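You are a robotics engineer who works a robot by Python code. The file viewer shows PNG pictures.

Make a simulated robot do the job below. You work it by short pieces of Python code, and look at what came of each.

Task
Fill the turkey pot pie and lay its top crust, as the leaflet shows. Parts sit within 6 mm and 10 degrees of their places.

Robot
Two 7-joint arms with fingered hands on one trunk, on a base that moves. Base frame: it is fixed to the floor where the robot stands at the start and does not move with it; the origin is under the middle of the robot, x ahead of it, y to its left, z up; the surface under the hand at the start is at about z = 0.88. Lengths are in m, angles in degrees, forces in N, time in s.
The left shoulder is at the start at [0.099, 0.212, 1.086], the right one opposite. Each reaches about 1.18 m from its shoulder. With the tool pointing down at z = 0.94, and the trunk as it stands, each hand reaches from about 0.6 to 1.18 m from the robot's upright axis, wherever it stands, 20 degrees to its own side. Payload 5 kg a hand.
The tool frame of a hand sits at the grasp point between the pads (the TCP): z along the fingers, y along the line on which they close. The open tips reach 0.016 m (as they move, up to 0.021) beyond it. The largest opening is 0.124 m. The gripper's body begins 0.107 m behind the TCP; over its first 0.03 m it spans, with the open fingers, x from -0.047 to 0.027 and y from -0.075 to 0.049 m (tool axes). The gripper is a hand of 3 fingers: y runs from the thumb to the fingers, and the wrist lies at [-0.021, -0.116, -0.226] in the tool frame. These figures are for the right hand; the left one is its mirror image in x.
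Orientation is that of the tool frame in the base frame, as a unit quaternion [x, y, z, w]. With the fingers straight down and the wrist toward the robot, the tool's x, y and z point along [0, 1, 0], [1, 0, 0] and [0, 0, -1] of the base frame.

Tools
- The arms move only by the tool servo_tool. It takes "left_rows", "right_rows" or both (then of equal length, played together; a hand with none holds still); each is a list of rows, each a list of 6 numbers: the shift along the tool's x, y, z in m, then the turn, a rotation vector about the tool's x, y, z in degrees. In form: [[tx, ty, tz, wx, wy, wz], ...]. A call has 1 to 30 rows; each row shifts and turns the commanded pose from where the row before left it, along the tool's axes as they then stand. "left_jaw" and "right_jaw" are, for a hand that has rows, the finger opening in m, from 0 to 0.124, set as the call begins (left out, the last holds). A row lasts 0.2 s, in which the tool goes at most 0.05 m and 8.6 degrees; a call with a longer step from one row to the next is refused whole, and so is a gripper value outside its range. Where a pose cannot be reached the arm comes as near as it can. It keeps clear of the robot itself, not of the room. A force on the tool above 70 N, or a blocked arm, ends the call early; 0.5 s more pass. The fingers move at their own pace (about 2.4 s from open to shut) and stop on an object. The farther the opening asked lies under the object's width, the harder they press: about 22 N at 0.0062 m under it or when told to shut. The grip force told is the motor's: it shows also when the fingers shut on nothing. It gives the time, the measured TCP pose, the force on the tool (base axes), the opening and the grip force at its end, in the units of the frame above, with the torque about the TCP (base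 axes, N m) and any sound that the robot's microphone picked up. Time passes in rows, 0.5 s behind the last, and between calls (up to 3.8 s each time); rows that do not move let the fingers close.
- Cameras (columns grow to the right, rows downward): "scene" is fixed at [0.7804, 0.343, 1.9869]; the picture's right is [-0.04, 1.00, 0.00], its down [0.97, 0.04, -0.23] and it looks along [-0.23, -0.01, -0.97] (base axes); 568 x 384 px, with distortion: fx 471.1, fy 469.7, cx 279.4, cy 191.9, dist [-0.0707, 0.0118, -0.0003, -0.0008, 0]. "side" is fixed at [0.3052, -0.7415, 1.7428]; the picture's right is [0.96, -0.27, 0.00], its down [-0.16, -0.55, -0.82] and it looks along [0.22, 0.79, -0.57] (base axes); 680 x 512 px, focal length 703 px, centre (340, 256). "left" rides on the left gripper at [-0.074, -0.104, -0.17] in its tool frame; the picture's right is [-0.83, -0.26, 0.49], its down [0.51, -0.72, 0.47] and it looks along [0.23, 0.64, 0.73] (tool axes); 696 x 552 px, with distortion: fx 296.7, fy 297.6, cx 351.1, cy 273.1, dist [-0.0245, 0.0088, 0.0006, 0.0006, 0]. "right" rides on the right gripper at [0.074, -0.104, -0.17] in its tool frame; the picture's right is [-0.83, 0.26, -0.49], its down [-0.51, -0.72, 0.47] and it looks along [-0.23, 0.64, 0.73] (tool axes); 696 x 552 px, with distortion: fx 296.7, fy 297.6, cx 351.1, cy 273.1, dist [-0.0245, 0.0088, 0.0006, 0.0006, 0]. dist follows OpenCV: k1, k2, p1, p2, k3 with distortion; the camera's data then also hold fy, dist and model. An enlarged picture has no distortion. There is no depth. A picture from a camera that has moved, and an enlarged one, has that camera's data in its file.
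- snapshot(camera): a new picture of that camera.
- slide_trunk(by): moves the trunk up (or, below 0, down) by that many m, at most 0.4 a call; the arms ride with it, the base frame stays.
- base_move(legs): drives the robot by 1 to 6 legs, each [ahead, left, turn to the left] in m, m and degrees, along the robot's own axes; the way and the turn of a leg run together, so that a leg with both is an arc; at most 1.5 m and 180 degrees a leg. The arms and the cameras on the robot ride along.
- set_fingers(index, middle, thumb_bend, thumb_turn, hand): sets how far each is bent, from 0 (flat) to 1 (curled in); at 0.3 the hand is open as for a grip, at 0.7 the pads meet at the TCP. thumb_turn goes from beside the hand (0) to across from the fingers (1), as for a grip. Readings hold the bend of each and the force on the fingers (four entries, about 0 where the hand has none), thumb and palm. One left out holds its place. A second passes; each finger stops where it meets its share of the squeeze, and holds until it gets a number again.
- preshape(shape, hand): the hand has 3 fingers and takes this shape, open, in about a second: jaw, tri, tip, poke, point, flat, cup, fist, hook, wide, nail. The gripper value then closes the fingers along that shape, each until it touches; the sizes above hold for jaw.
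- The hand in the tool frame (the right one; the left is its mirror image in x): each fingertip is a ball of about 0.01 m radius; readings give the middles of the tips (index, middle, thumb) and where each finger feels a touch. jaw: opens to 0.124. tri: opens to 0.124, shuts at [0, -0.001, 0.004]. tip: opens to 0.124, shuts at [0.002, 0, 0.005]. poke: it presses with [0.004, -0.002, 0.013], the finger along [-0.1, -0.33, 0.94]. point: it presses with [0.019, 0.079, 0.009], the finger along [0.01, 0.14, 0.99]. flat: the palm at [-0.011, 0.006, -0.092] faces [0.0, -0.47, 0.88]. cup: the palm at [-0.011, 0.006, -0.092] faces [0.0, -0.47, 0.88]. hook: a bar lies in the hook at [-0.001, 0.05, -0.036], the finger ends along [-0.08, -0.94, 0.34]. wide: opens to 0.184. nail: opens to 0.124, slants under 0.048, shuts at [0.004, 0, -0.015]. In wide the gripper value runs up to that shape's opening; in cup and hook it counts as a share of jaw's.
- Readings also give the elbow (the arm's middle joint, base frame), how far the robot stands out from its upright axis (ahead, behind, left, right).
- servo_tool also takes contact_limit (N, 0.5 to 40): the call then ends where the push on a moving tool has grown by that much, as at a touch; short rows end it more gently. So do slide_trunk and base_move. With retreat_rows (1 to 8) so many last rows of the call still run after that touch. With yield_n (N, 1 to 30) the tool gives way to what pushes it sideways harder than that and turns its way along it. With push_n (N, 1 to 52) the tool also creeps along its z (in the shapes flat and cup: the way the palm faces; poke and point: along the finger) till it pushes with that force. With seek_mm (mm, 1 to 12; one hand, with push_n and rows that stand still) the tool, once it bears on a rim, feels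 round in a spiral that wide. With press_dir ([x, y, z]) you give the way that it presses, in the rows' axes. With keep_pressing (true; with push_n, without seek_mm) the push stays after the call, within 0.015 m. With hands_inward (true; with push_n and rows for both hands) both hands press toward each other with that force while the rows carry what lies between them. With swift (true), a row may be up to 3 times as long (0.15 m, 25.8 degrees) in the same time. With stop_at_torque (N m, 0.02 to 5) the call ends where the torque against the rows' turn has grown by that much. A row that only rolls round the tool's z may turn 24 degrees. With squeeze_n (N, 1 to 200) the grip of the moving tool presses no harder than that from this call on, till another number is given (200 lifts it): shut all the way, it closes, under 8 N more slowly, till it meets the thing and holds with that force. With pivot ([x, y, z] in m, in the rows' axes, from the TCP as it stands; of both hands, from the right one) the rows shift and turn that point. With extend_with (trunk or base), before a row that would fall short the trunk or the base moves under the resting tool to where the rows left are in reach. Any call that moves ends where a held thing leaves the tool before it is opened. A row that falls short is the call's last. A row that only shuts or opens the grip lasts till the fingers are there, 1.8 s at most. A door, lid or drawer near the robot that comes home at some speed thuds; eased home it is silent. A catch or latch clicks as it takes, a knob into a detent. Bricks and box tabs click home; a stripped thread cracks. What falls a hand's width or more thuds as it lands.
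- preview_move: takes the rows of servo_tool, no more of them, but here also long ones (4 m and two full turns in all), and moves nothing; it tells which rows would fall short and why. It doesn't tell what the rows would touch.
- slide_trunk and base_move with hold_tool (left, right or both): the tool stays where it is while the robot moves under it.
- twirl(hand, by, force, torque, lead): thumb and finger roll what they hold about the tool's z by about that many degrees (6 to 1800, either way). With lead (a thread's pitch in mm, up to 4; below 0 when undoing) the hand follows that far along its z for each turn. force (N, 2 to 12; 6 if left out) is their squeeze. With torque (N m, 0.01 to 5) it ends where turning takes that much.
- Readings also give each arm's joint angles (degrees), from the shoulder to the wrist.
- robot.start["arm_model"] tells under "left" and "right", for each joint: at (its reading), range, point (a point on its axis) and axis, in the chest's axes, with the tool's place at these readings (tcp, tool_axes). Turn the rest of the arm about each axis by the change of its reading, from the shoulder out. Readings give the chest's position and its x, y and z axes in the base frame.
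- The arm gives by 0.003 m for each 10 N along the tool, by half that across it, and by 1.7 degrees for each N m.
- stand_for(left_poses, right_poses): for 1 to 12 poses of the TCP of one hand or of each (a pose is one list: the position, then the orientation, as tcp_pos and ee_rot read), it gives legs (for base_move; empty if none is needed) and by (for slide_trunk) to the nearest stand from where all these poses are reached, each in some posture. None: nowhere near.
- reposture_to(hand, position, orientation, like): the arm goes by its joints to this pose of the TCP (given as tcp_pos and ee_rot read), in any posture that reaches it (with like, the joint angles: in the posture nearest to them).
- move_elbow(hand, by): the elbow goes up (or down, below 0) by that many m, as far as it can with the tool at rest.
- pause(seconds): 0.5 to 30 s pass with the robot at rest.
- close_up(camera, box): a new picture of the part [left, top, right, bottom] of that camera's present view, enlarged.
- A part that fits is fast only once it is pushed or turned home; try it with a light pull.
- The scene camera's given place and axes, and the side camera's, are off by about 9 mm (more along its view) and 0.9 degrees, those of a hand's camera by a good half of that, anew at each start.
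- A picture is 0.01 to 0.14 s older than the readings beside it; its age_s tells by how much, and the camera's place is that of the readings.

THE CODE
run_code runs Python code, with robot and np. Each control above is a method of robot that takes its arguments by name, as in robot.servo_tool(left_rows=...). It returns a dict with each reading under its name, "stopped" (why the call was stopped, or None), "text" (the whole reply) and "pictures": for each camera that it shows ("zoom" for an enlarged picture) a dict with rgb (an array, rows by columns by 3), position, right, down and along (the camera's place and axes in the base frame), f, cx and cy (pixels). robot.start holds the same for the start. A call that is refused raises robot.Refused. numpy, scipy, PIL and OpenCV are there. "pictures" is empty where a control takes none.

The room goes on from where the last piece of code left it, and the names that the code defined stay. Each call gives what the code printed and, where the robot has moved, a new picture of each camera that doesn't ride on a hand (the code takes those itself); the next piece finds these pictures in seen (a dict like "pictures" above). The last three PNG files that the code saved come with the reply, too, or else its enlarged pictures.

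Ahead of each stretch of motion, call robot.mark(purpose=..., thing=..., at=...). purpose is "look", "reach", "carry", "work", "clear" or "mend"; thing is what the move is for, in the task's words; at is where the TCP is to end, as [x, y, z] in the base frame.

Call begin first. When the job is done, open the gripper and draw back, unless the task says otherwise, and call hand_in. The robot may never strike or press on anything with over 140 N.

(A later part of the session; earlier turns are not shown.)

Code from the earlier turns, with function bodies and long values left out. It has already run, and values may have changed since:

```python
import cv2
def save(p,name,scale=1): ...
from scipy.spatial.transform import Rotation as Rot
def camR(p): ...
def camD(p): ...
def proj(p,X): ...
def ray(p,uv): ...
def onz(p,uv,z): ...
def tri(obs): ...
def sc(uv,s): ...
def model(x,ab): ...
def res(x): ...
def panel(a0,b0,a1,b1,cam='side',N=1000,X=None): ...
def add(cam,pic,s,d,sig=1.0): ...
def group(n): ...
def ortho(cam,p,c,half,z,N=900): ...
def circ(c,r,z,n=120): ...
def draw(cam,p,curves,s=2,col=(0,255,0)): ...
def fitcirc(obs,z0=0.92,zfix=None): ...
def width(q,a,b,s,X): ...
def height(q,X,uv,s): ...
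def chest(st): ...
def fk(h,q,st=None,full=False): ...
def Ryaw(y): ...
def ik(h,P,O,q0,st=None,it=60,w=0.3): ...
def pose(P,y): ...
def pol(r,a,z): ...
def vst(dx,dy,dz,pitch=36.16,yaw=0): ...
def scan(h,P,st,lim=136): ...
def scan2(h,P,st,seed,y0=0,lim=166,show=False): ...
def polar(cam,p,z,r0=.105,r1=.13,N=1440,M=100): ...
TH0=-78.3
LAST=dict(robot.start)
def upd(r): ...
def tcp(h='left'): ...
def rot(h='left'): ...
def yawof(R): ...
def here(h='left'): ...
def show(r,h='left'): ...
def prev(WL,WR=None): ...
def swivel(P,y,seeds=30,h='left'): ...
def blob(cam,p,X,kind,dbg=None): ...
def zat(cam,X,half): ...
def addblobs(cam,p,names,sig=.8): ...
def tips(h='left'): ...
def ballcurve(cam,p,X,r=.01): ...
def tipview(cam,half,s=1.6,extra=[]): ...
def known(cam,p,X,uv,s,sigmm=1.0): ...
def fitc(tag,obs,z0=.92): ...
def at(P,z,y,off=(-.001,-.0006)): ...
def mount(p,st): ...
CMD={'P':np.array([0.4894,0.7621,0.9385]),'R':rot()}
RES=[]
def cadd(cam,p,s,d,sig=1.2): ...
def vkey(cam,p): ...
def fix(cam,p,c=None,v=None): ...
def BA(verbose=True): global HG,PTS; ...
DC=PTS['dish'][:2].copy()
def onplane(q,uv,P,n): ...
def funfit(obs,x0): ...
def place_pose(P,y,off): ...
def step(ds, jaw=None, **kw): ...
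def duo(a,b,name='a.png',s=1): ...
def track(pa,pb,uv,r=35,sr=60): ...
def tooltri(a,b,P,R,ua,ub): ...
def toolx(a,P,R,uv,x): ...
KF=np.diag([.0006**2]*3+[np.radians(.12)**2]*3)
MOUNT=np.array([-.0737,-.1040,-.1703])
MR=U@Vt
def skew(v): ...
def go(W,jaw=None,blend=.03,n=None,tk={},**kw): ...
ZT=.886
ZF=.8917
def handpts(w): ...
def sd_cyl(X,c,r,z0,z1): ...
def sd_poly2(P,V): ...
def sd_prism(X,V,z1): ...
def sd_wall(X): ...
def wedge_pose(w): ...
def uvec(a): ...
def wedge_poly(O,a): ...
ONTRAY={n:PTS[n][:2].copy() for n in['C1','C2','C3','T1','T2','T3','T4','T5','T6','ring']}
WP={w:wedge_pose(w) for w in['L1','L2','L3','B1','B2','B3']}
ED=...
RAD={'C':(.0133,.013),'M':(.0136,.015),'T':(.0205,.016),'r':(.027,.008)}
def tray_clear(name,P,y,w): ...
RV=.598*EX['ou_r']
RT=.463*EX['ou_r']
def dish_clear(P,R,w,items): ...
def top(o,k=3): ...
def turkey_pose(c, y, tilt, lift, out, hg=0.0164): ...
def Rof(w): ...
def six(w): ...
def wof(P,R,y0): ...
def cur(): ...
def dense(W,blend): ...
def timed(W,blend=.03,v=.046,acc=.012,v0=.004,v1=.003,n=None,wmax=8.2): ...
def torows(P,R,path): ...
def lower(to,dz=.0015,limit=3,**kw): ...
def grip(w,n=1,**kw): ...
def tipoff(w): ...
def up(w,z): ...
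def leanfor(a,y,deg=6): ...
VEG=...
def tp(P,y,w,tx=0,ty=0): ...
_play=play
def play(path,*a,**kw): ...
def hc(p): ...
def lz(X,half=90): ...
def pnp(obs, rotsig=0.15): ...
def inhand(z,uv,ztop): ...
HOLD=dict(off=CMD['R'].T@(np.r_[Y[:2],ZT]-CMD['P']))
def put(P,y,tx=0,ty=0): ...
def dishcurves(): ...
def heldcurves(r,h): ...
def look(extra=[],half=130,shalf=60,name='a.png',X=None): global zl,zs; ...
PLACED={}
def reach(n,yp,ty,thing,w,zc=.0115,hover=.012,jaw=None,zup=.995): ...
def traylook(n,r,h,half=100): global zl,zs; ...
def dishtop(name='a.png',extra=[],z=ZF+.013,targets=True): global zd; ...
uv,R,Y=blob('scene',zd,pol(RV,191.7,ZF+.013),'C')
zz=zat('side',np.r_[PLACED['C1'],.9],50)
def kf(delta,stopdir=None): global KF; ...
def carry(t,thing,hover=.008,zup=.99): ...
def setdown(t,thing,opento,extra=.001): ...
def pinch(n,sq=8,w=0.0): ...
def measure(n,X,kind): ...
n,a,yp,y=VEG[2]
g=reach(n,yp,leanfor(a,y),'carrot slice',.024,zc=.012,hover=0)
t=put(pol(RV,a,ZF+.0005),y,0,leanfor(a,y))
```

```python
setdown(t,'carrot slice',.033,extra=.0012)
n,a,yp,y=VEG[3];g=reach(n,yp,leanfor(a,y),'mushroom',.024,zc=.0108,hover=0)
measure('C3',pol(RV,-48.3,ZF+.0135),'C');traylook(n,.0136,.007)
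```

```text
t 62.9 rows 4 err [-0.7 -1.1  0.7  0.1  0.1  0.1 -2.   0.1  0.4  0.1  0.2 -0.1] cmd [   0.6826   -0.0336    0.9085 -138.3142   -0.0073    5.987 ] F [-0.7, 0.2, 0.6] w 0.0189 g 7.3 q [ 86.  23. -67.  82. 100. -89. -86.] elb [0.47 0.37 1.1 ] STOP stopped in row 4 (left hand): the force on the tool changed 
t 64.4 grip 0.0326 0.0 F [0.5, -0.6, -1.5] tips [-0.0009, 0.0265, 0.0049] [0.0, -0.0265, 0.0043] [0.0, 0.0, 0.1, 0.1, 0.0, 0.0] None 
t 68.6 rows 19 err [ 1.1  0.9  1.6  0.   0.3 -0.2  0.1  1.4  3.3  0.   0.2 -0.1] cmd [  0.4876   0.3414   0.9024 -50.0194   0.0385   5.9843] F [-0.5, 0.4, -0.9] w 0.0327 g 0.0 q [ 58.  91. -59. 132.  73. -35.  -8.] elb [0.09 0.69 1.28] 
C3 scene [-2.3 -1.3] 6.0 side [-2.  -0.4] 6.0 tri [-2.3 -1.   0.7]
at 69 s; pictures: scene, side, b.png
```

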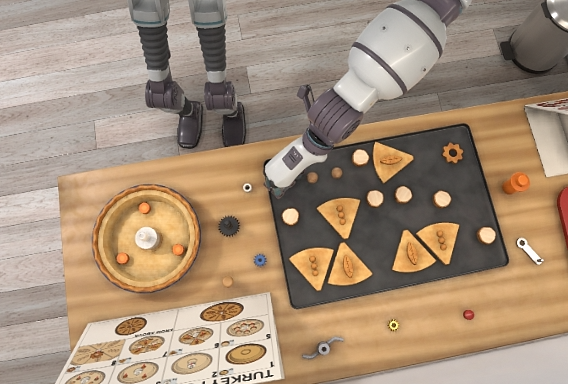

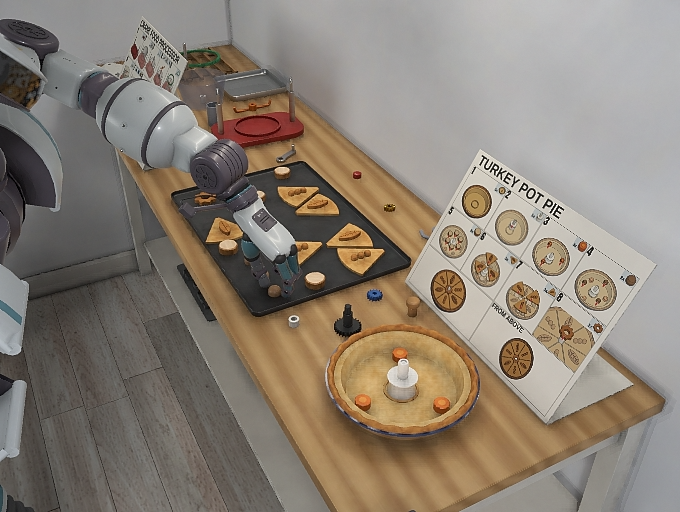

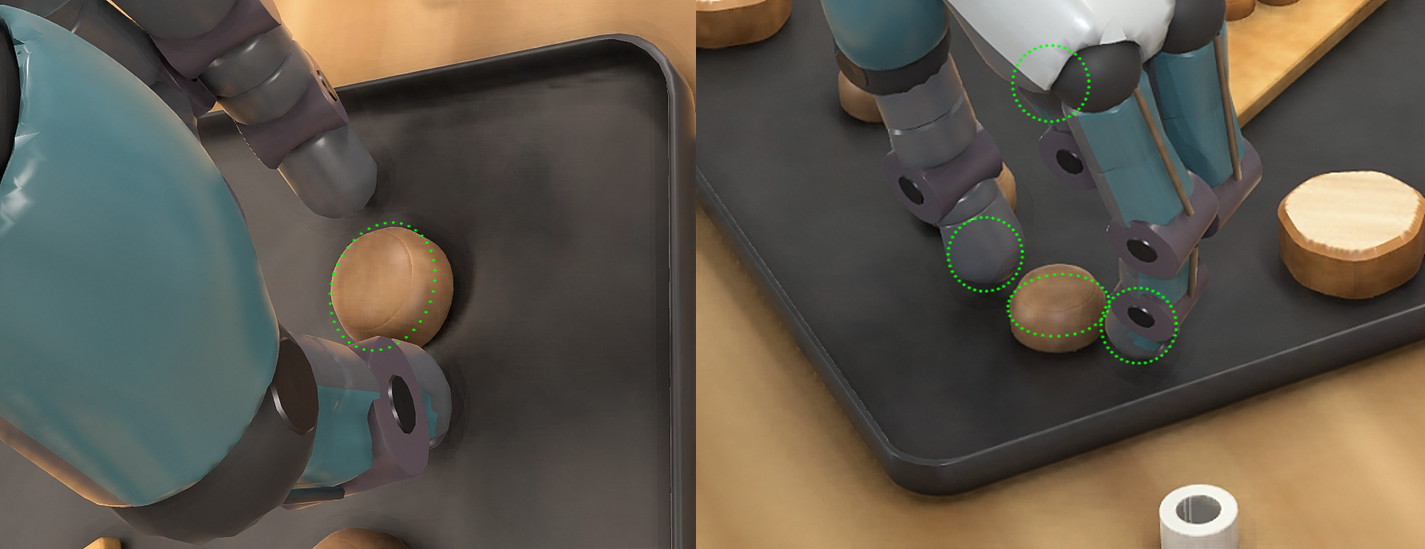

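```python
lower(up(g,g[2]-.003),dz=.001,limit=2)
pinch(n,sq=8)
zl0=lz(CMD['P'],100)
t=put(pol(RV,a,ZF+.0008),y,0,leanfor(a,y));carry(t,'mushroom',hover=.006);look(heldcurves(.0136,.006))
duo(zl0,lz(CMD['P'],100),'b.png')
```

```text
t 70.0 rows 5 err [ 1.  -1.5  3.1  0.   0.3 -0.2 -0.6 -1.5  2.6  0.   0.2 -0.1] cmd [  0.4875   0.3409   0.9005 -50.008    0.0225   5.9827] F [-0.1, 0.4, 0.1] w 0.0327 g 0.1 q [ 58.  91. -59. 132.  72. -35.  -7.] elb [0.09 0.69 1.28] STOP stopped in row 5 (left hand): the force on the tool changed 
t 71.1 grip 0.0205 5.2 F [0.2, -0.1, 2.3] tips [-0.0024, 0.0196, 0.0049] [-0.0002, -0.0209, 0.0029] [5.1, 0.1, 0.1, 0.1, 3.4, 0.0] [[-0.0025, 0.0142, 0.0101], None, [-0.0013, -0.0124, 0.0069]] 
planned off [-2.1 -0.7 14.4]
t 72.2 rows 16 err [-11.   16.9 -44.5   0.    0.3   1.3 -13.3  14.6 -43.7   0.    0.2   1.4] cmd [  0.4828   0.347    0.9444 -51.4103   0.0223   5.9636] F [0.4, 0.1, 0.5] w 0.008 g 0.0 q [ 58.  92. -57. 133.  75. -36.  -8.] elb [0.08 0.69 1.29] STOP stopped in row 4 (left hand): the held thing left the tool;
at 72 s; pictures: scene, side, a.png, b.png
```

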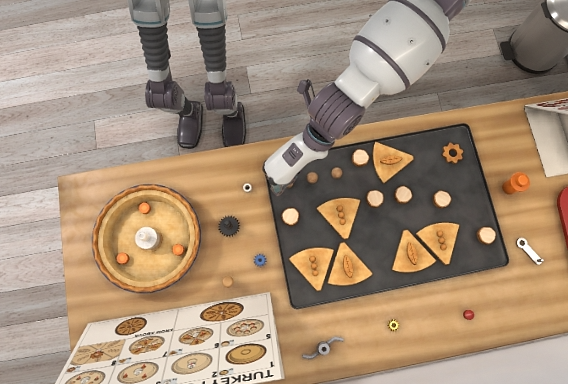

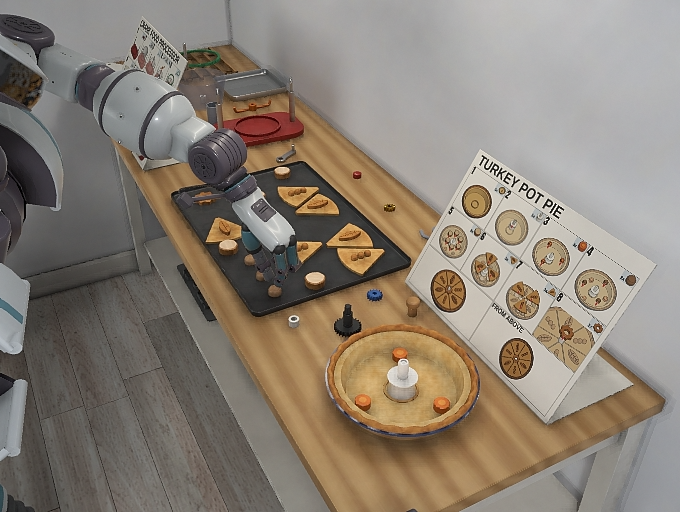

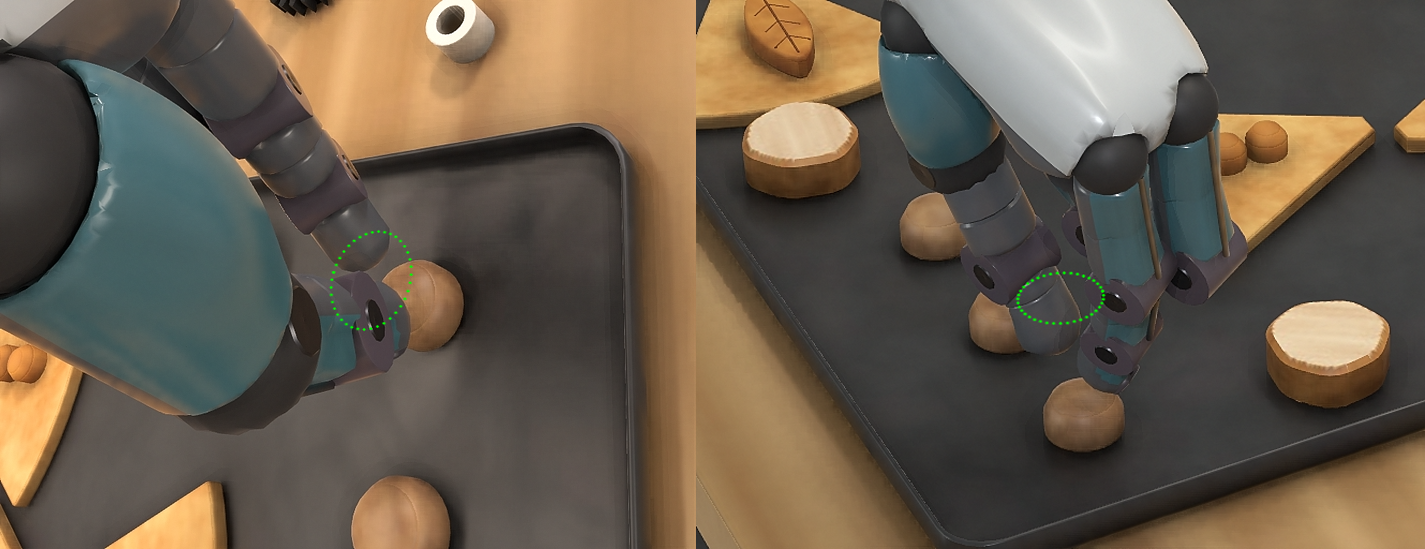

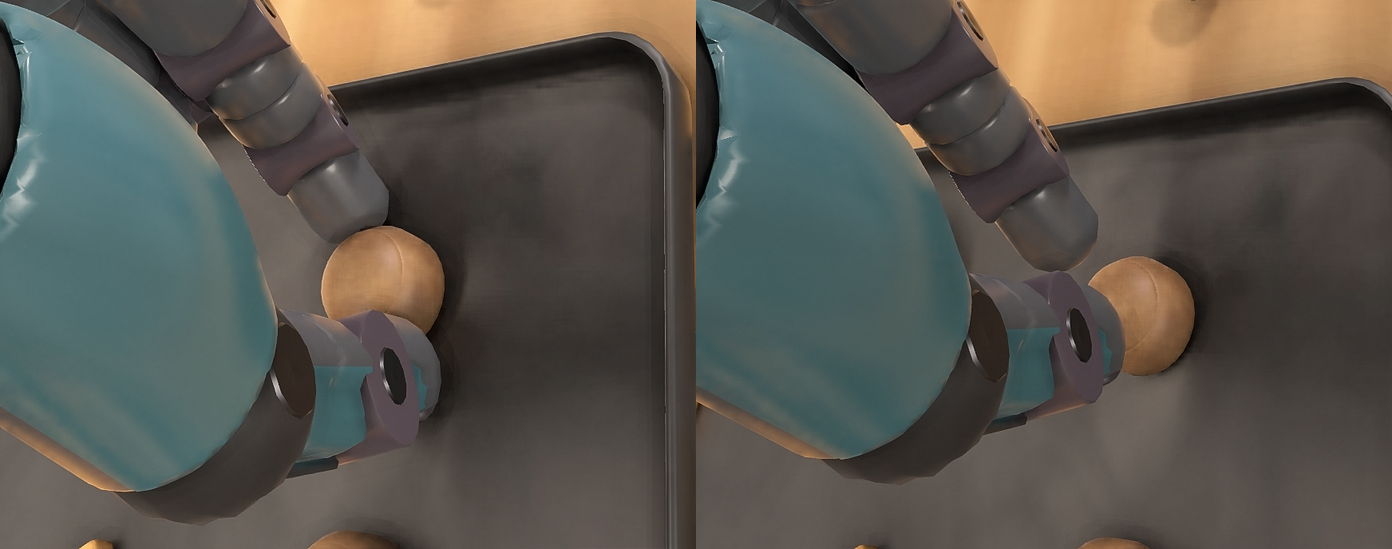

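```python
print(LAST['stopped'])
def resync():
    global KF
    p=robot.snapshot(camera='left')['pictures']['left'];U,_,Vt=np.linalg.svd(camR(p).T@MR);Rc=U@Vt;Pc=p['position']-Rc@MOUNT
    print('sync',tcp(),Pc);CMD['P']=(tcp()+Pc)/2;CMD['R']=Rot.from_matrix([rot(),Rc]).mean().as_matrix();KF=np.diag([.0012**2]*3+[np.radians(.2)**2]*3)
Rkeep=Rof(g);resync();print(cur());CMD['R']=Rot.from_matrix([CMD['R'],Rkeep]).mean().as_matrix()
ONTRAY['M1']=HOLD['from']
def mush(cam,p,uv,s=1): return onz(fix(cam,p),sc(uv,s),.8922)[0]
print(mush('side',zs,((1084-696)/(549/512),415/(549/512))),ONTRAY['M1'])
_play0=_play
def kf(delta,stopdir=None,_kf=kf):
    if np.linalg.norm(tcp()-CMD['P'])>.006: resync();return np.zeros(1)
    return _kf(delta,stopdir)
robot.mark(purpose='mend',thing='mushroom',at=list(map(float,g[:3])))
r=upd(robot.preshape(shape='nail',hand='left'));print(r['left_fingertips'],r['left_grip_width'],r['left_bend'],tcp())
z=zat('side',CMD['P'],70);duo(lz(CMD['P'],160),z)
```

```text
stopped in row 4 (left hand): the held thing left the tool; the commanded pose is now the measured one
sync [0.4882 0.3417 0.9246] [0.48594061 0.33944087 0.92538496]
[  0.4870703    0.34057043   0.92499248 -50.15704658   0.18465144   5.81884706]
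[0.48674917 0.34039056 0.8922    ] [0.48658603 0.34107921]
[[0.0002, 0.0685, 0.0038], [0.0131, -0.0047, -0.0576], [-0.0004, -0.0691, 0.0028]] 0.1163 [0.31, 0.93, 0.33, 0.98] [0.4875 0.3393 0.9255]
at 73 s; pictures: scene, side, a.png
```

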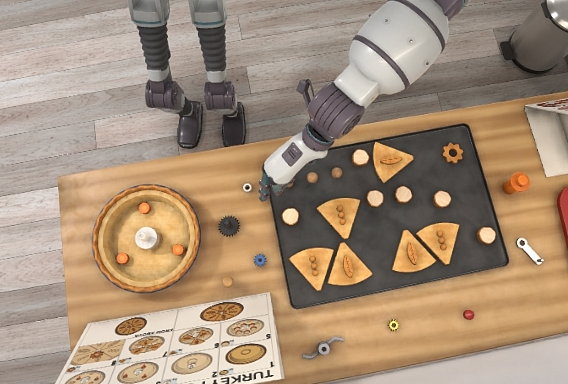

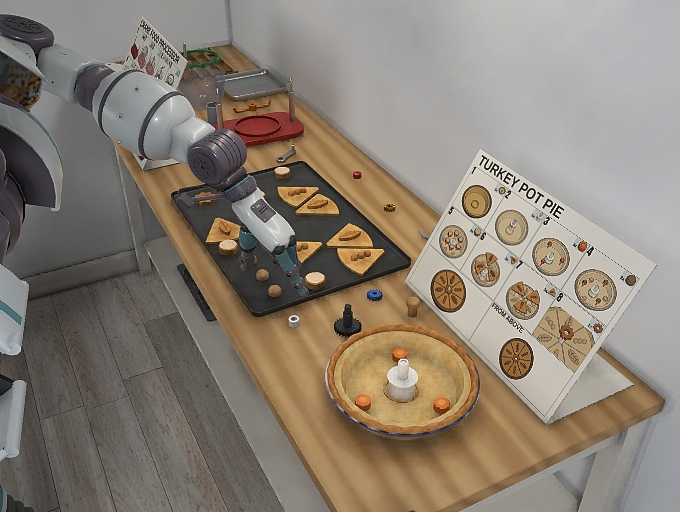

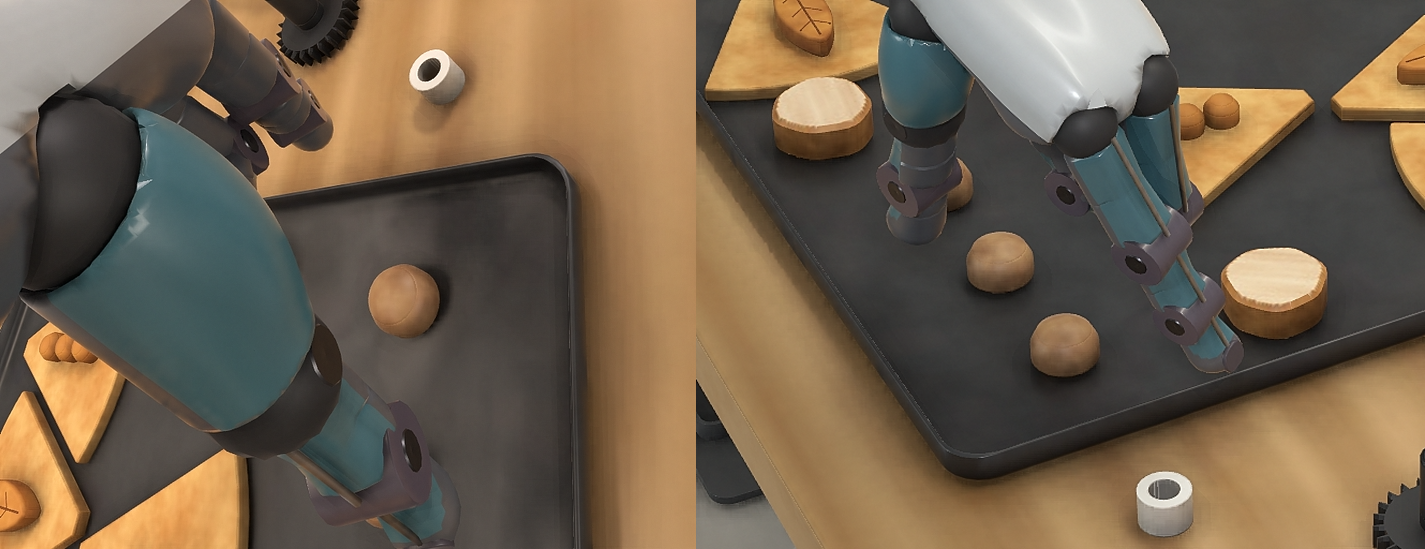

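```python
ONTRAY['M1']=np.array([.4867,.3407])
w=np.r_[ONTRAY['M1']-(Ryaw(-50)@[-.002,0,0])[:2],.922,-50,0,0]
go([w],jaw=.036,n=4,tail=5)
print(LAST['left_fingertips'],LAST['left_bend'])
zs=zat('side',CMD['P'],50);zl=lz(CMD['P'],100)
def tipsC(): return CMD['P']+np.array(LAST['left_fingertips'])@CMD['R'].T
save(draw('side',zs,[ballcurve('side',zs,X) for X in tipsC()],1.6),'a.png');save(draw('left',zl,[ballcurve('left',zl,X) for X in tipsC()],1.6),'b.png')
```

```text
t 75.6 rows 9 err [-1.6 -2.  -1.5  0.3 -0.  -0.1 -0.5 -1.6  1.7  0.2 -0.  -0.1] cmd [  0.4877   0.3411   0.9221 -50.0494   0.0622   0.0744] F [0.7, -0.2, 0.2] w 0.0373 g 0.0 q [ 59.  91. -57. 130.  86. -38. -15.] elb [0.09 0.69 1.28] 
[[-0.0041, 0.0272, -0.0143], [0.0131, -0.0047, -0.0576], [-0.003, -0.03, -0.0177]] [0.7, 0.93, 0.5, 1.0]
at 76 s; pictures: scene, side, a.png, b.png
```

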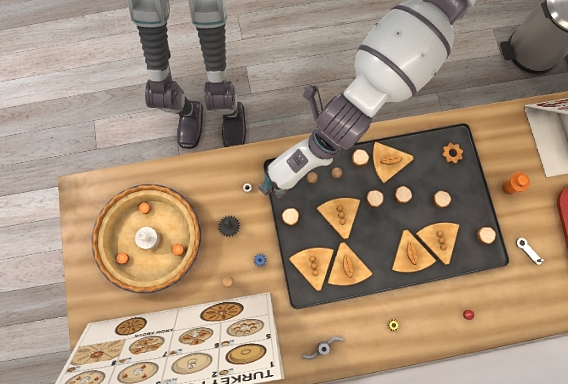

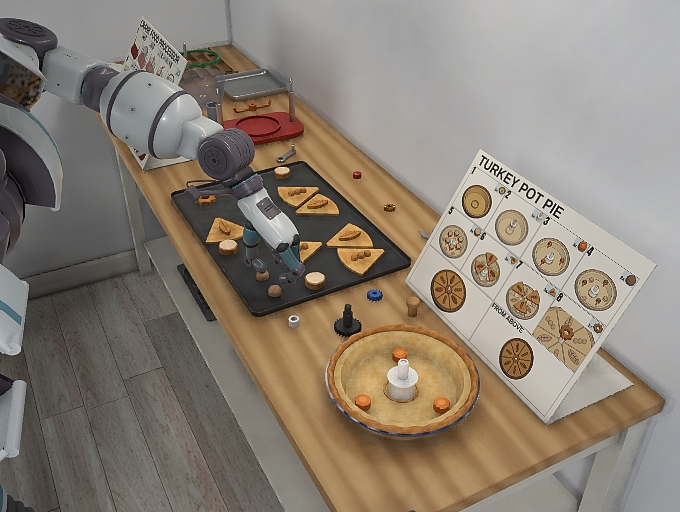

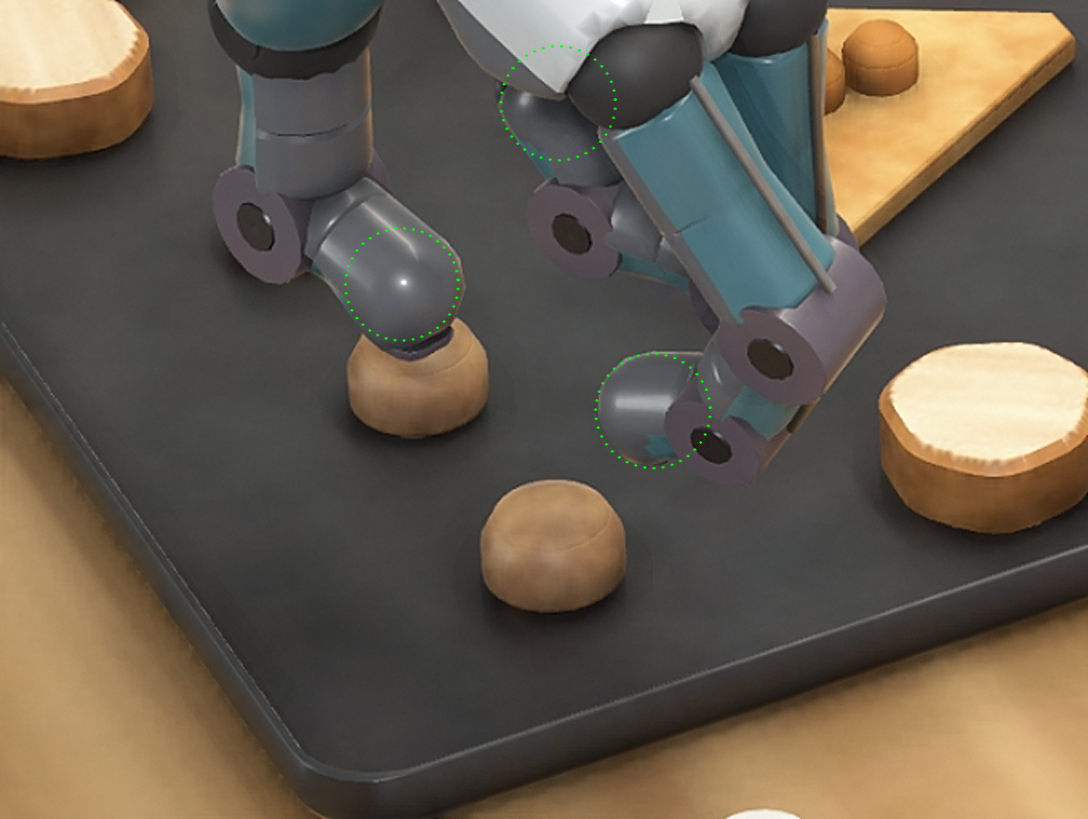

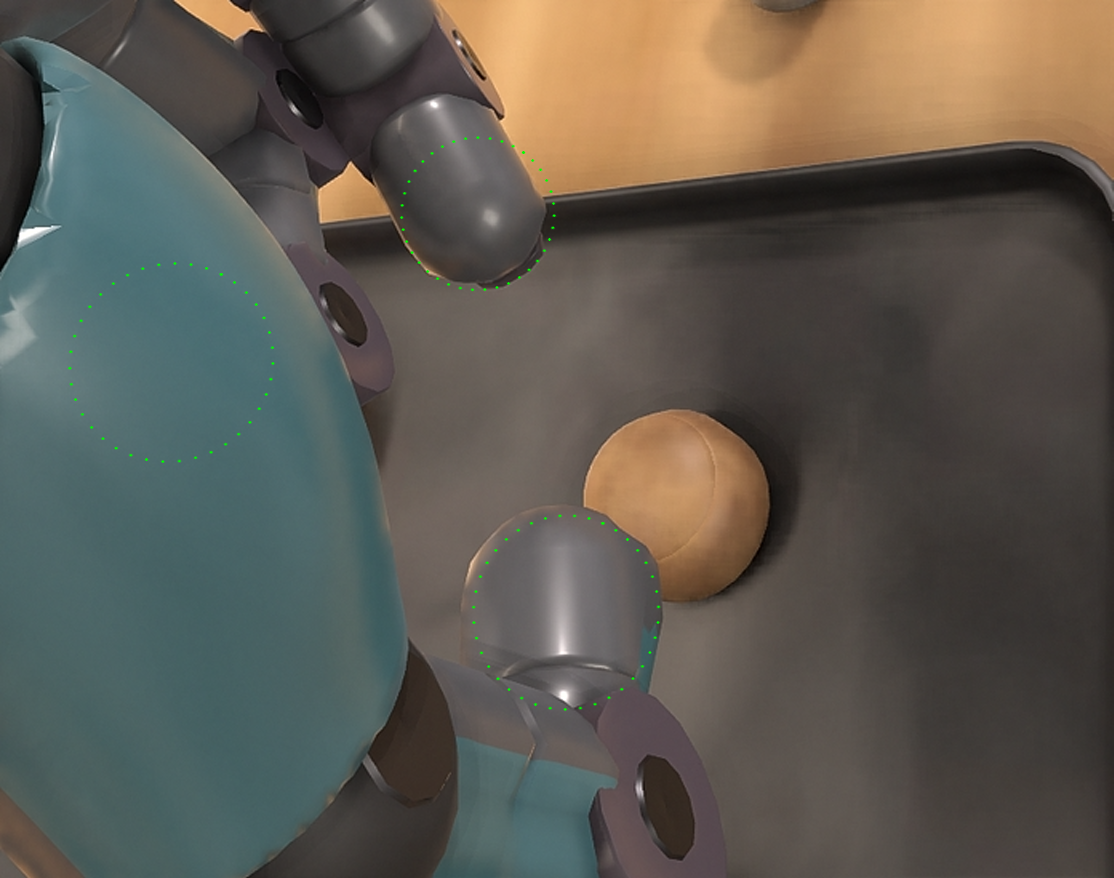

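```python
P1,R1=CMD['P'].copy(),CMD['R'].copy()
print('thumb',tooltri(zs,zl,P1,R1,(255,226),(666,806)),'index',tooltri(zs,zl,P1,R1,(711,444),(470,55)),'mid',tooltri(zs,zl,P1,R1,(573,233),(343,314)))
print('PIP',toolx(zs,P1,R1,(770,358),-.0145),'thumb nail corner',toolx(zs,P1,R1,(420,358),-.008),toolx(zs,P1,R1,(453,335),.002),'thumb MCP',toolx(zs,P1,R1,(295,30),-.003))
print('ball centres',toolx(zs,P1,R1,(405,283),-.003),toolx(zs,P1,R1,(652,407),-.004))
```

```text
thumb [-11.5 -55.9 -25.2] index [-12.2  46.6 -20.3] mid [  4.1   4.6 -38.5]
PIP [-14.5  62.2 -46.7] thumb nail corner [ -8.  -22.5  -7.4] [  2.  -23.2  -6.2] thumb MCP [ -3.  -50.3 -64.6]
ball centres [ -3.  -29.2 -18.2] [ -4.   27.  -14.9]
at 76 s; pictures: none, as the robot has not moved
```

```python
def nailpts(w,corners=True):
    d=(37.3-w*1000)/2
    it=np.array([-4.1,27.2-d,-14.3]);tt=np.array([-3,-30+d,-17.7]);idip=np.array([-3.,46.6-d,-20.3]);ipip=np.array([-3.5,62.2-.8*d,-46.7]);tdip=np.array([-2,-55.9+d,-25.2]);tm=np.array([-2,-52+.5*d,-64.]);md=np.array([13.5,4.6,-38.5]);mp=np.array([13.5,38,-41.])
    S=[]
    def seg(a,b,ra,rb,n=6):
        for t in np.linspace(0,1,n): S.append(np.r_[a+(b-a)*t,ra+(rb-ra)*t])
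    def cyl(c,r,hl=10):
        for a in np.linspace(0,2*np.pi,12,endpoint=False):
            for x in(-hl+1.5,0,hl-1.5): S.append(np.r_[c+[x,(r-1.5)*np.cos(a),(r-1.5)*np.sin(a)],1.5])
    seg(it,idip,9,9);seg(idip,ipip,9,10);seg(tt,tdip,10.3,10.3);seg(tdip,tm,10.3,14);seg(md,mp,10,10)
    if corners: cyl(idip,8.5);cyl(ipip,10);cyl(tdip,10.3)
    return np.array(S)/1000
tippts=handpts
def dish_clear(P,R,w,items,S=None):
    S=handpts(w) if S is None else S;X=P+S[:,:3]@R.T;r=S[:,3]
    out={'wall':np.min(sd_wall(X)-r),'disc':np.min(sd_cyl(X,DC,.0251,ZF+.028,ZF+.0305)-r),'body':np.min(sd_cyl(X,DC,.023,ZF,ZF+.028)-r),'stem':np.min(sd_cyl(X,DC,.0092,ZF,ZF+.062)-r)}
    for n,c in items.items(): out[n]=np.min(sd_cyl(X,c,RAD[n[0]][0]-(.001 if n[0]=='M' else 0),ZF,ZF+RAD[n[0]][1]-(.002 if n[0]=='M' else .0005))-r)
    return out
NOFF=np.array([-.0036,-.0012,-.010])
def npose(P,y,tx=0,ty=0):
    v=np.array([0,0,0,y,tx,ty],float);v[:3]=np.array(P,float)-Rof(v)@NOFF;return v
for base in(-90,90):
  for lean in(0,10,15,20,25):
    s=''
    for cor in(False,True):
        best=max((min(dish_clear(w[:3],Rof(w),0,{'C1':pol(RV,60,0),'C2':pol(RV,-60,0)},nailpts(.030,cor)).values()),d) for d in range(-12,13) for w in[npose(pol(RV,0,ZF+.0045+.005*np.sin(np.radians(lean))),base+d,0,leanfor(0,base+.1,lean))])
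        s+='  %.1f at %d'%(best[0]*1000,best[1])
    print(base,lean,s)
```

```text
-90 0   -6.0 at 0  -6.8 at 3
-90 10   -1.8 at 3  -5.1 at 3
-90 15   -0.8 at 2  -4.1 at 2
-90 20   0.3 at 2  -2.9 at 2
-90 25   1.3 at 2  -1.9 at 2
90 0   -3.0 at -1  -5.2 at -2
90 10   -0.1 at -2  -3.6 at -2
90 15   0.7 at -1  -2.7 at -1
90 20   1.6 at -1  -1.6 at -1
90 25   2.5 at -1  -0.7 at -1
at 76 s; pictures: none, as the robot has not moved
```

```python
def tray_clear(name,v,S):
    X=v[:3]+S[:,:3]@Rof(v).T;out={}
    for n,c in ONTRAY.items():
        if n!=name: out[n]=np.min(sd_cyl(X,c,RAD[n[0]][0],ZT,ZT+RAD[n[0]][1])-S[:,3])
    for n,w in WP.items():
        if n!=name: out[n]=np.min(sd_prism(X,wedge_poly(w[0],w[1]),ZT+.005)-S[:,3])
    for i,(a,b) in enumerate(ED):
        n=np.array([-(b-a)[1],(b-a)[0]]);n/=np.linalg.norm(n);n*=np.sign(n@(np.array([.55,.55])-a));d=(X[:,:2]-a)@n
        out['rim%d'%i]=np.min(np.hypot(np.maximum(np.abs(d-.002)-.002,0),np.maximum(X[:,2]-.895,0))-S[:,3])
    k=min(out,key=out.get);return out[k],k
for n,a,yp,y in VEG[3:]:
    ty=leanfor(a,y,15);print(n,ty,' '.join('%d:%.0f%s'%(yy,1000*c[0],c[1]) for yy in range(-140,41,10) for c in[tray_clear(n,npose(np.r_[ONTRAY[n],ZT+.0058],yy,0,ty),nailpts(.034))]))
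    for d in(-4,-2,0,2,4):
        w=npose(pol(.0735,a,ZF+.0058+.002),y+d,0,ty);it={k:v for k,v in PLACED.items()}
        print('   ',d,top(dish_clear(w[:3],Rof(w),0,it,nailpts(.026,False)),2),'|',top(dish_clear(w[:3],Rof(w),0,it,nailpts(.026)),2))
```

```text
M1 15 -140:9rim0 -130:8rim1 -120:3rim1 -110:1rim1 -100:-1rim1 -90:-6M2 -80:-6M2 -70:-5M2 -60:-2rim1 -50:-2rim1 -40:-1rim1 -30:2rim1 -20:6rim0 -10:4rim0 0:3rim0 10:3rim0 20:4rim0 30:6rim0 40:8rim0
    -4 wall:-2.4 C3:17.1 | wall:-5.7 C3:15.8
    -2 wall:-1.0 C2:17.5 | wall:-4.3 C2:15.7
    0 wall:0.4 C2:16.1 | wall:-2.9 C2:13.9
    2 wall:1.8 C2:14.7 | wall:-1.5 C2:12.2
    4 wall:1.2 C2:13.4 | wall:-2.1 C2:10.6
M2 -15 -140:9B1 -130:9M1 -120:7M1 -110:5M1 -100:-3M1 -90:-6M1 -80:-8M1 -70:-7M3 -60:-7M3 -50:-0M3 -40:8M3 -30:15rim0 -20:10rim0 -10:7rim0 0:5rim0 10:3rim0 20:1rim0 30:2rim0 40:3rim0
    -4 wall:2.1 C2:10.1 | wall:-1.3 C2:7.1
    -2 wall:3.3 C2:11.3 | wall:-0.1 C2:8.6
    0 wall:2.6 C2:12.6 | wall:-0.7 C2:10.3
    2 wall:1.2 C2:14.0 | wall:-2.2 C2:12.0
    4 wall:-0.2 disc:14.3 | wall:-3.6 C2:13.8
M3 -15 -140:9B1 -130:9M2 -120:7M2 -110:5M2 -100:-3M2 -90:-7M2 -80:-8M2 -70:-5M2 -60:-7T2 -50:-8T2 -40:-8T2 -30:-4T2 -20:4T2 -10:7rim0 0:5rim0 10:3rim0 20:1rim0 30:1rim0 40:3rim0
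    -4 wall:2.1 C1:8.5 | wall:-1.3 C1:5.4
    -2 wall:3.3 C1:9.7 | wall:-0.1 C1:6.9
    0 wall:2.6 C1:10.9 | wall:-0.7 C1:8.5
    2 wall:1.2 C1:12.2 | wall:-2.2 C1:10.2
    4 wall:-0.2 C3:12.1 | wall:-3.6 C3:9.9
at 76 s; pictures: none, as the robot has not moved
```

```python
ZMIN=[.876]
def play(path,*a,**kw):
    path=np.array(path,float)
    assert path[:,2].min()>ZMIN[0] and path[:,2].max()<1.15 and path[:,0].min()>.36 and path[:,0].max()<.78 and path[:,1].min()>-.3 and path[:,1].max()<.85 and np.abs(path[:,4:]).max()<20,path
    return _play(path,*a,**kw)
def push(n=3,rows=3,**kw):
    d=CMD['R'].T@[0,0,-1.];z0=tcp()[2]
    r=upd(robot.servo_tool(left_rows=[[0.]*6]*rows,push_n=n,press_dir=list(map(float,d)),**kw))
    print('t',r['time'],'push tcp',r['left_tcp_pos'],'dz %.1f'%((tcp()[2]-z0)*1000),'w',r['left_grip_width'],r['left_gripper_force'],'F',r['left_wrist_force'],r.get('left_mean force'),'tips',r['left_fingertips'][0],r['left_fingertips'][2],r['left_finger forces'],r.get('left_touch') if 'left_touch' in r['text'] else None,r['stopped'] or '',[l for l in r['text'].split('\n') if l.split(':')[0] not in LAST])
    CMD['P']=CMD['P']+[0,0,tcp()[2]-z0];kf(np.zeros(3),np.array([0,0,.002]));return r
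n,a,yp,y=VEG[3];ty=leanfor(a,y,15)
g=npose(np.r_[ONTRAY[n],ZT+.0068],-20,0,ty);print(g)
robot.mark(purpose='mend',thing='mushroom',at=list(map(float,g[:3])))
go([up(g,.907),up(g,g[2]+.003)],blend=.01)
traylook(n,.0136,.007)
```

```text
[  0.48990216   0.3459893    0.88407249 -20.           0.          15.        ]
t 77.9 rows 9 err [ 0.3 -0.6 -0.5 -0.  -0.2 -0.1  0.3 -0.7  1.3 -0.1 -0.1 -0.2] cmd [  0.49     0.3458   0.8872 -20.0388  -0.0517  14.9964] F [0.1, 0.1, 0.8] w 0.0362 g 0.0 q [ 54.  86. -60. 140.  26. -57.  48.] elb [0.11 0.68 1.24]
at 78 s; pictures: scene, side, b.png
```

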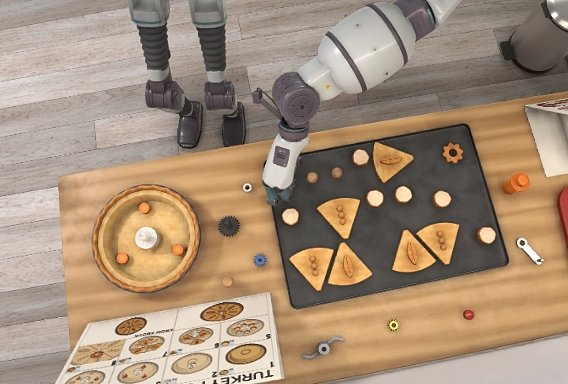

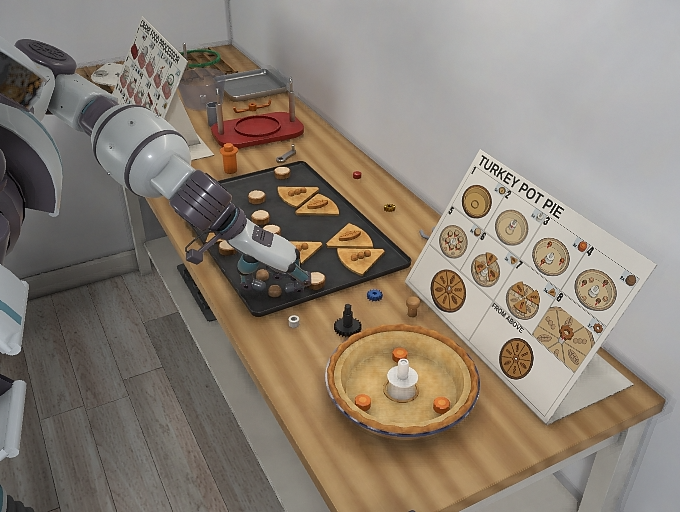

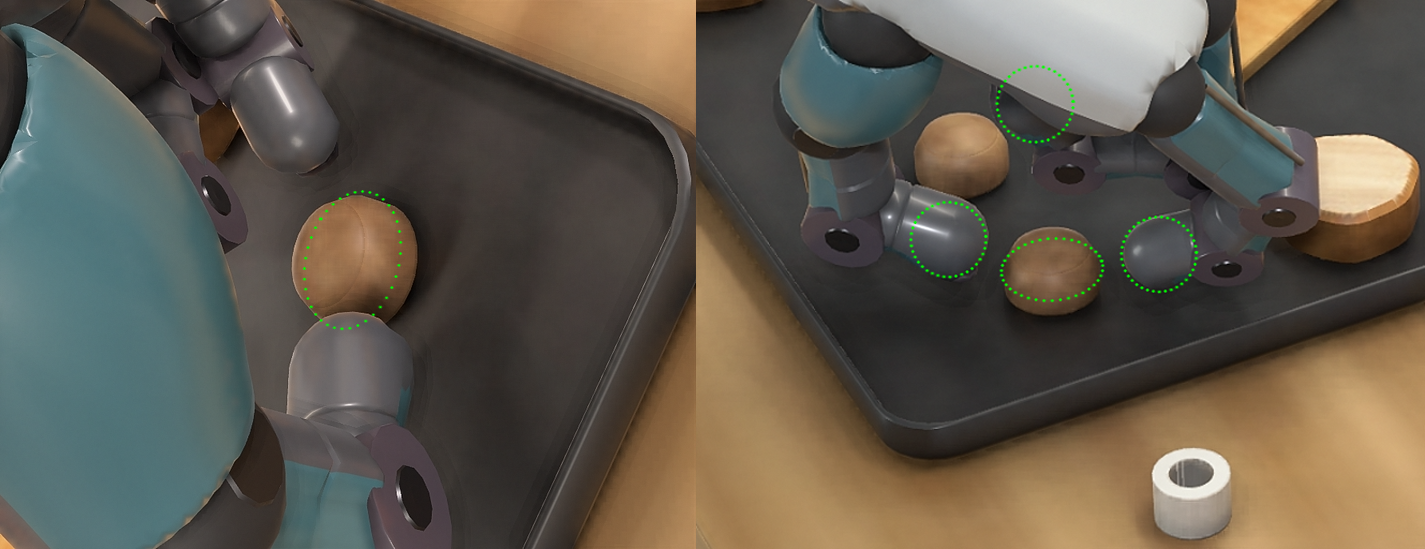

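```python
push(3,rows=3)
push(3,rows=1,left_jaw=0.0,squeeze_n=5)
traylook(n,.0136,.007,half=70)
```

```text
t 79.0 push tcp [0.4896, 0.3453, 0.8842] dz -2.4 w 0.0362 0.2 F [-0.4, -0.7, -0.5] [0.09, 0.16, -0.02] tips [-0.0037, 0.0281, -0.0152] [-0.0026, -0.0288, -0.0162] [0.0, 0.0, 0.1, 0.1, 0.1, 0.0] None  []
t 81.1 push tcp [0.4897, 0.345, 0.8843] dz 0.1 w 0.0172 5.5 F [0.2, 0.8, 3.1] None tips [-0.0049, 0.0172, -0.0134] [-0.0029, -0.023, -0.0153] [5.0, 0.1, 0.0, 0.0, 5.1, 0.0] [[-0.0041, 0.0104, -0.0101], None, [-0.0023, -0.0154, -0.0088]]  []
at 81 s; pictures: scene, side, b.png
```

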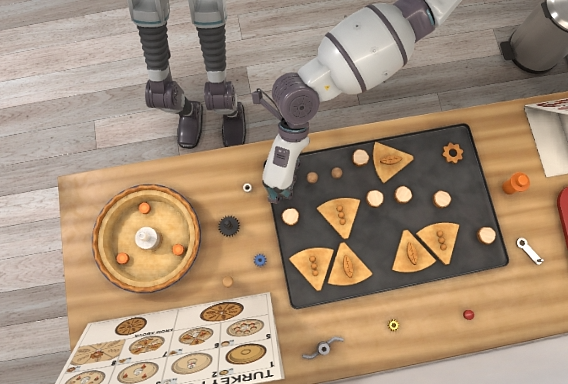

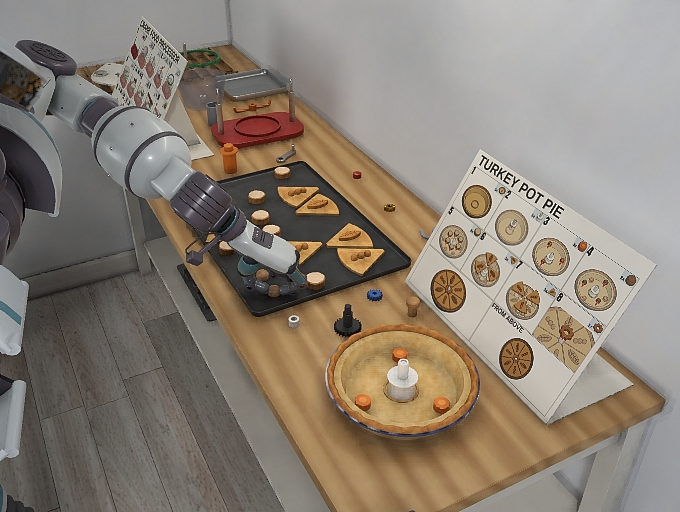

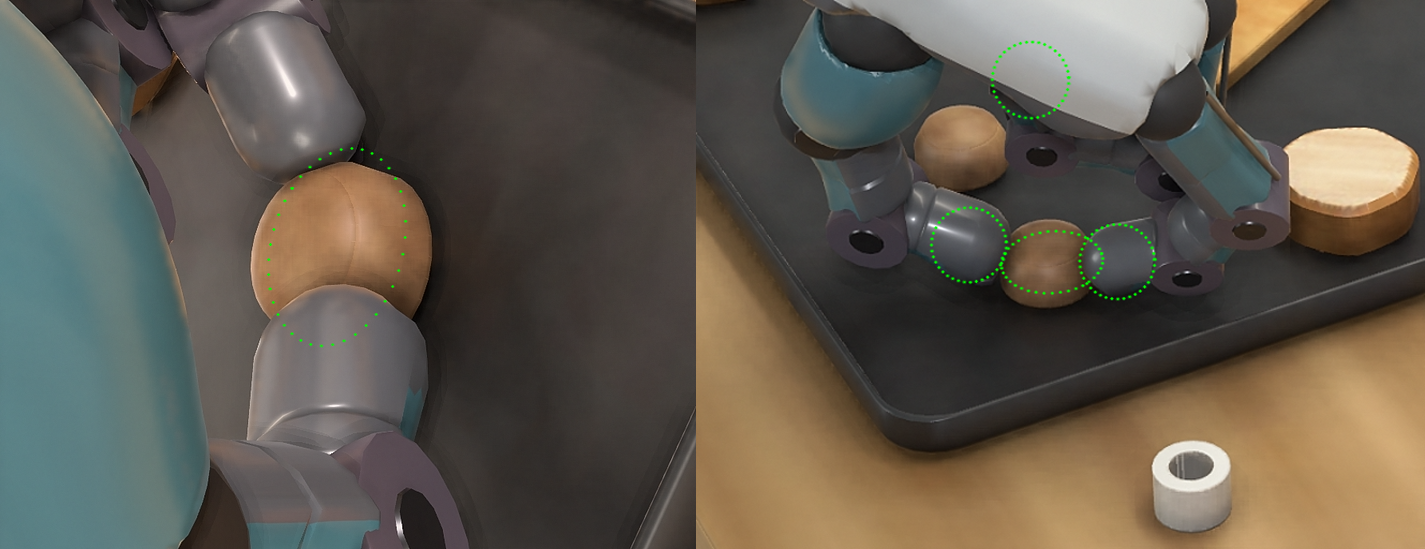

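```python
def liftup(n=3,d=.008):
    c=cur();r=play([up(c,c[2]+d*(i+1)) for i in range(n)],check=False);print('  tips',r['left_fingertips'][0],r['left_fingertips'][2],r['left_finger forces'],r.get('left_touch') if 'left_touch' in r['text'] else None);return r
c=CMD['R'].T@(np.r_[ONTRAY[n],ZT]-CMD['P']);c[1]=-.0025;HOLD.update(off=c,name=n);print(c)
robot.mark(purpose='carry',thing='mushroom',at=list(map(float,pol(RV,a,.89))))
liftup()
zl=lz(CMD['P'],70);zs=zat('side',CMD['P'],50);duo(draw('left',zl,heldcurves(.0136,.007),1),draw('side',zs,heldcurves(.0136,.007),1))
```

```text
[-0.00500211 -0.0025     -0.0029414 ]
t 82.1 rows 3 err [ 0.6  0.2 -3.4  0.  -0.1 -0.  -1.4  1.3 -1.1  0.  -0.1 -0.1] cmd [  0.4895   0.3458   0.9075 -20.0656  -0.0993  14.9985] F [0.8, 0.0, 0.0] w 0.0165 g 5.1 q [ 55.  87. -58. 142.  29. -58.  47.] elb [0.11 0.69 1.25] 
  tips [-0.0064, 0.0167, -0.0139] [-0.0033, -0.0221, -0.0161] [3.8, 0.0, 0.1, 0.0, 3.7, 0.1] [[-0.002, 0.0095, -0.0082], None, [-0.0032, -0.0153, -0.0098]]
at 82 s; pictures: scene, side, a.png
```

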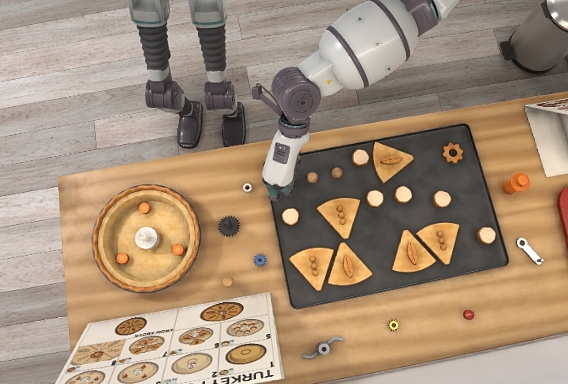

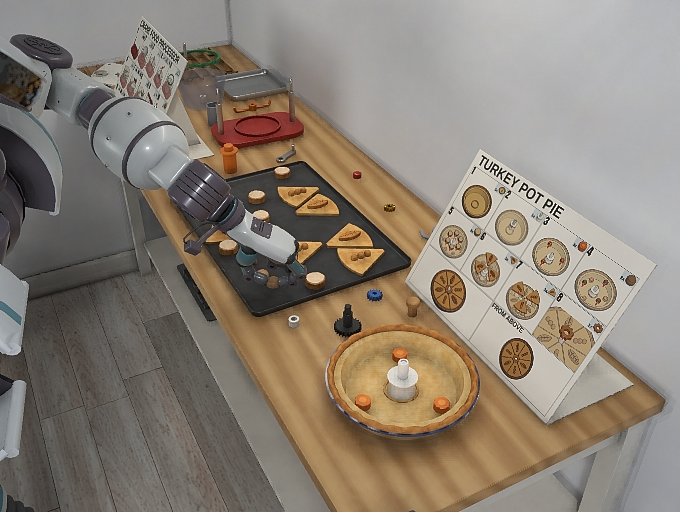

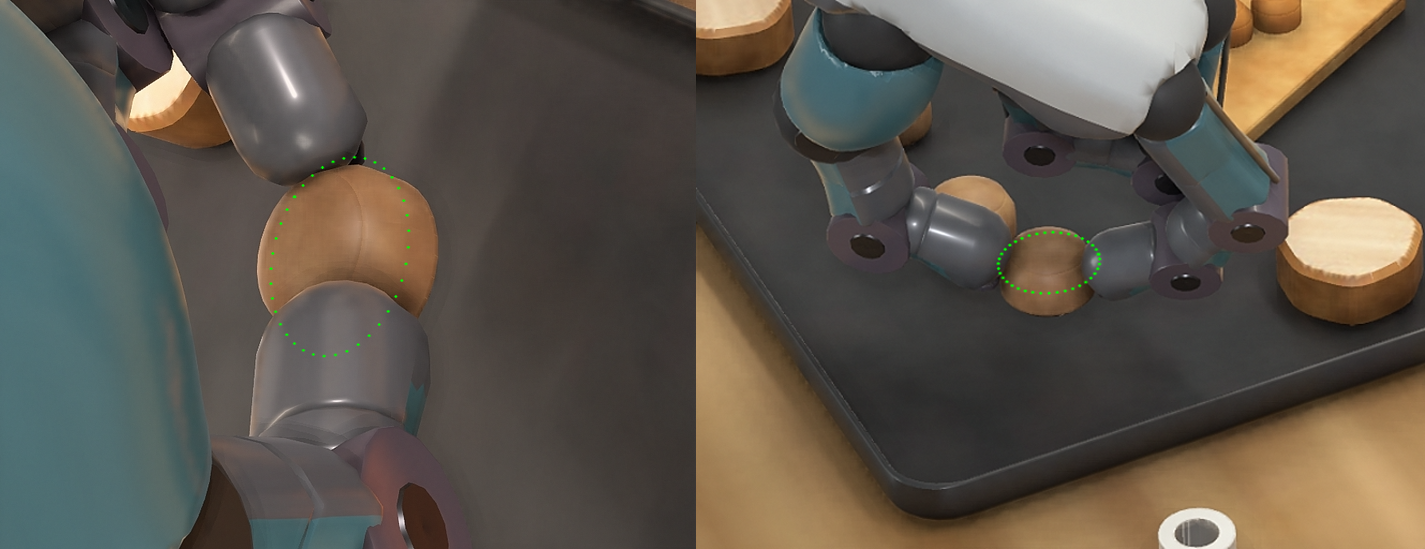

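```python
CMD['P'][2]-=.0012;KF[2,2]+=.001**2
HOLD['from']=ONTRAY.pop(n);HOLD['off']=HOLD['off']+CMD['R'].T@[0,0,-.001]
t=put(pol(.074,a,ZF+.0008),y+2,0,ty);print(t)
robot.mark(purpose='carry',thing='mushroom',at=list(map(float,t[:3])))
go([up(cur(),.965),up(t,.975),up(t,t[2]+.012)],blend=[.02,.02])
look(heldcurves(.0136,.007));print(LAST['left_finger forces'])
```

```text
[  0.71247137   0.03725639   0.89195347 -76.3          0.          15.        ]
t 86.0 rows 16 err [ 1.9  1.9 -3.8 -0.1  0.3 -0.  -0.1  0.7 -1.7 -0.1  0.2 -0.2] cmd [  0.7127   0.0375   0.9023 -76.284    0.028   14.9446] F [0.6, -0.5, 0.2] w 0.0162 g 4.8 q [ 77.  40. -63. 105.  65. -59. -24.] elb [0.39 0.49 1.07] 
[3.8, 0.0, 0.0, 0.0, 3.6, 0.0]
at 86 s; pictures: scene, side, a.png
```

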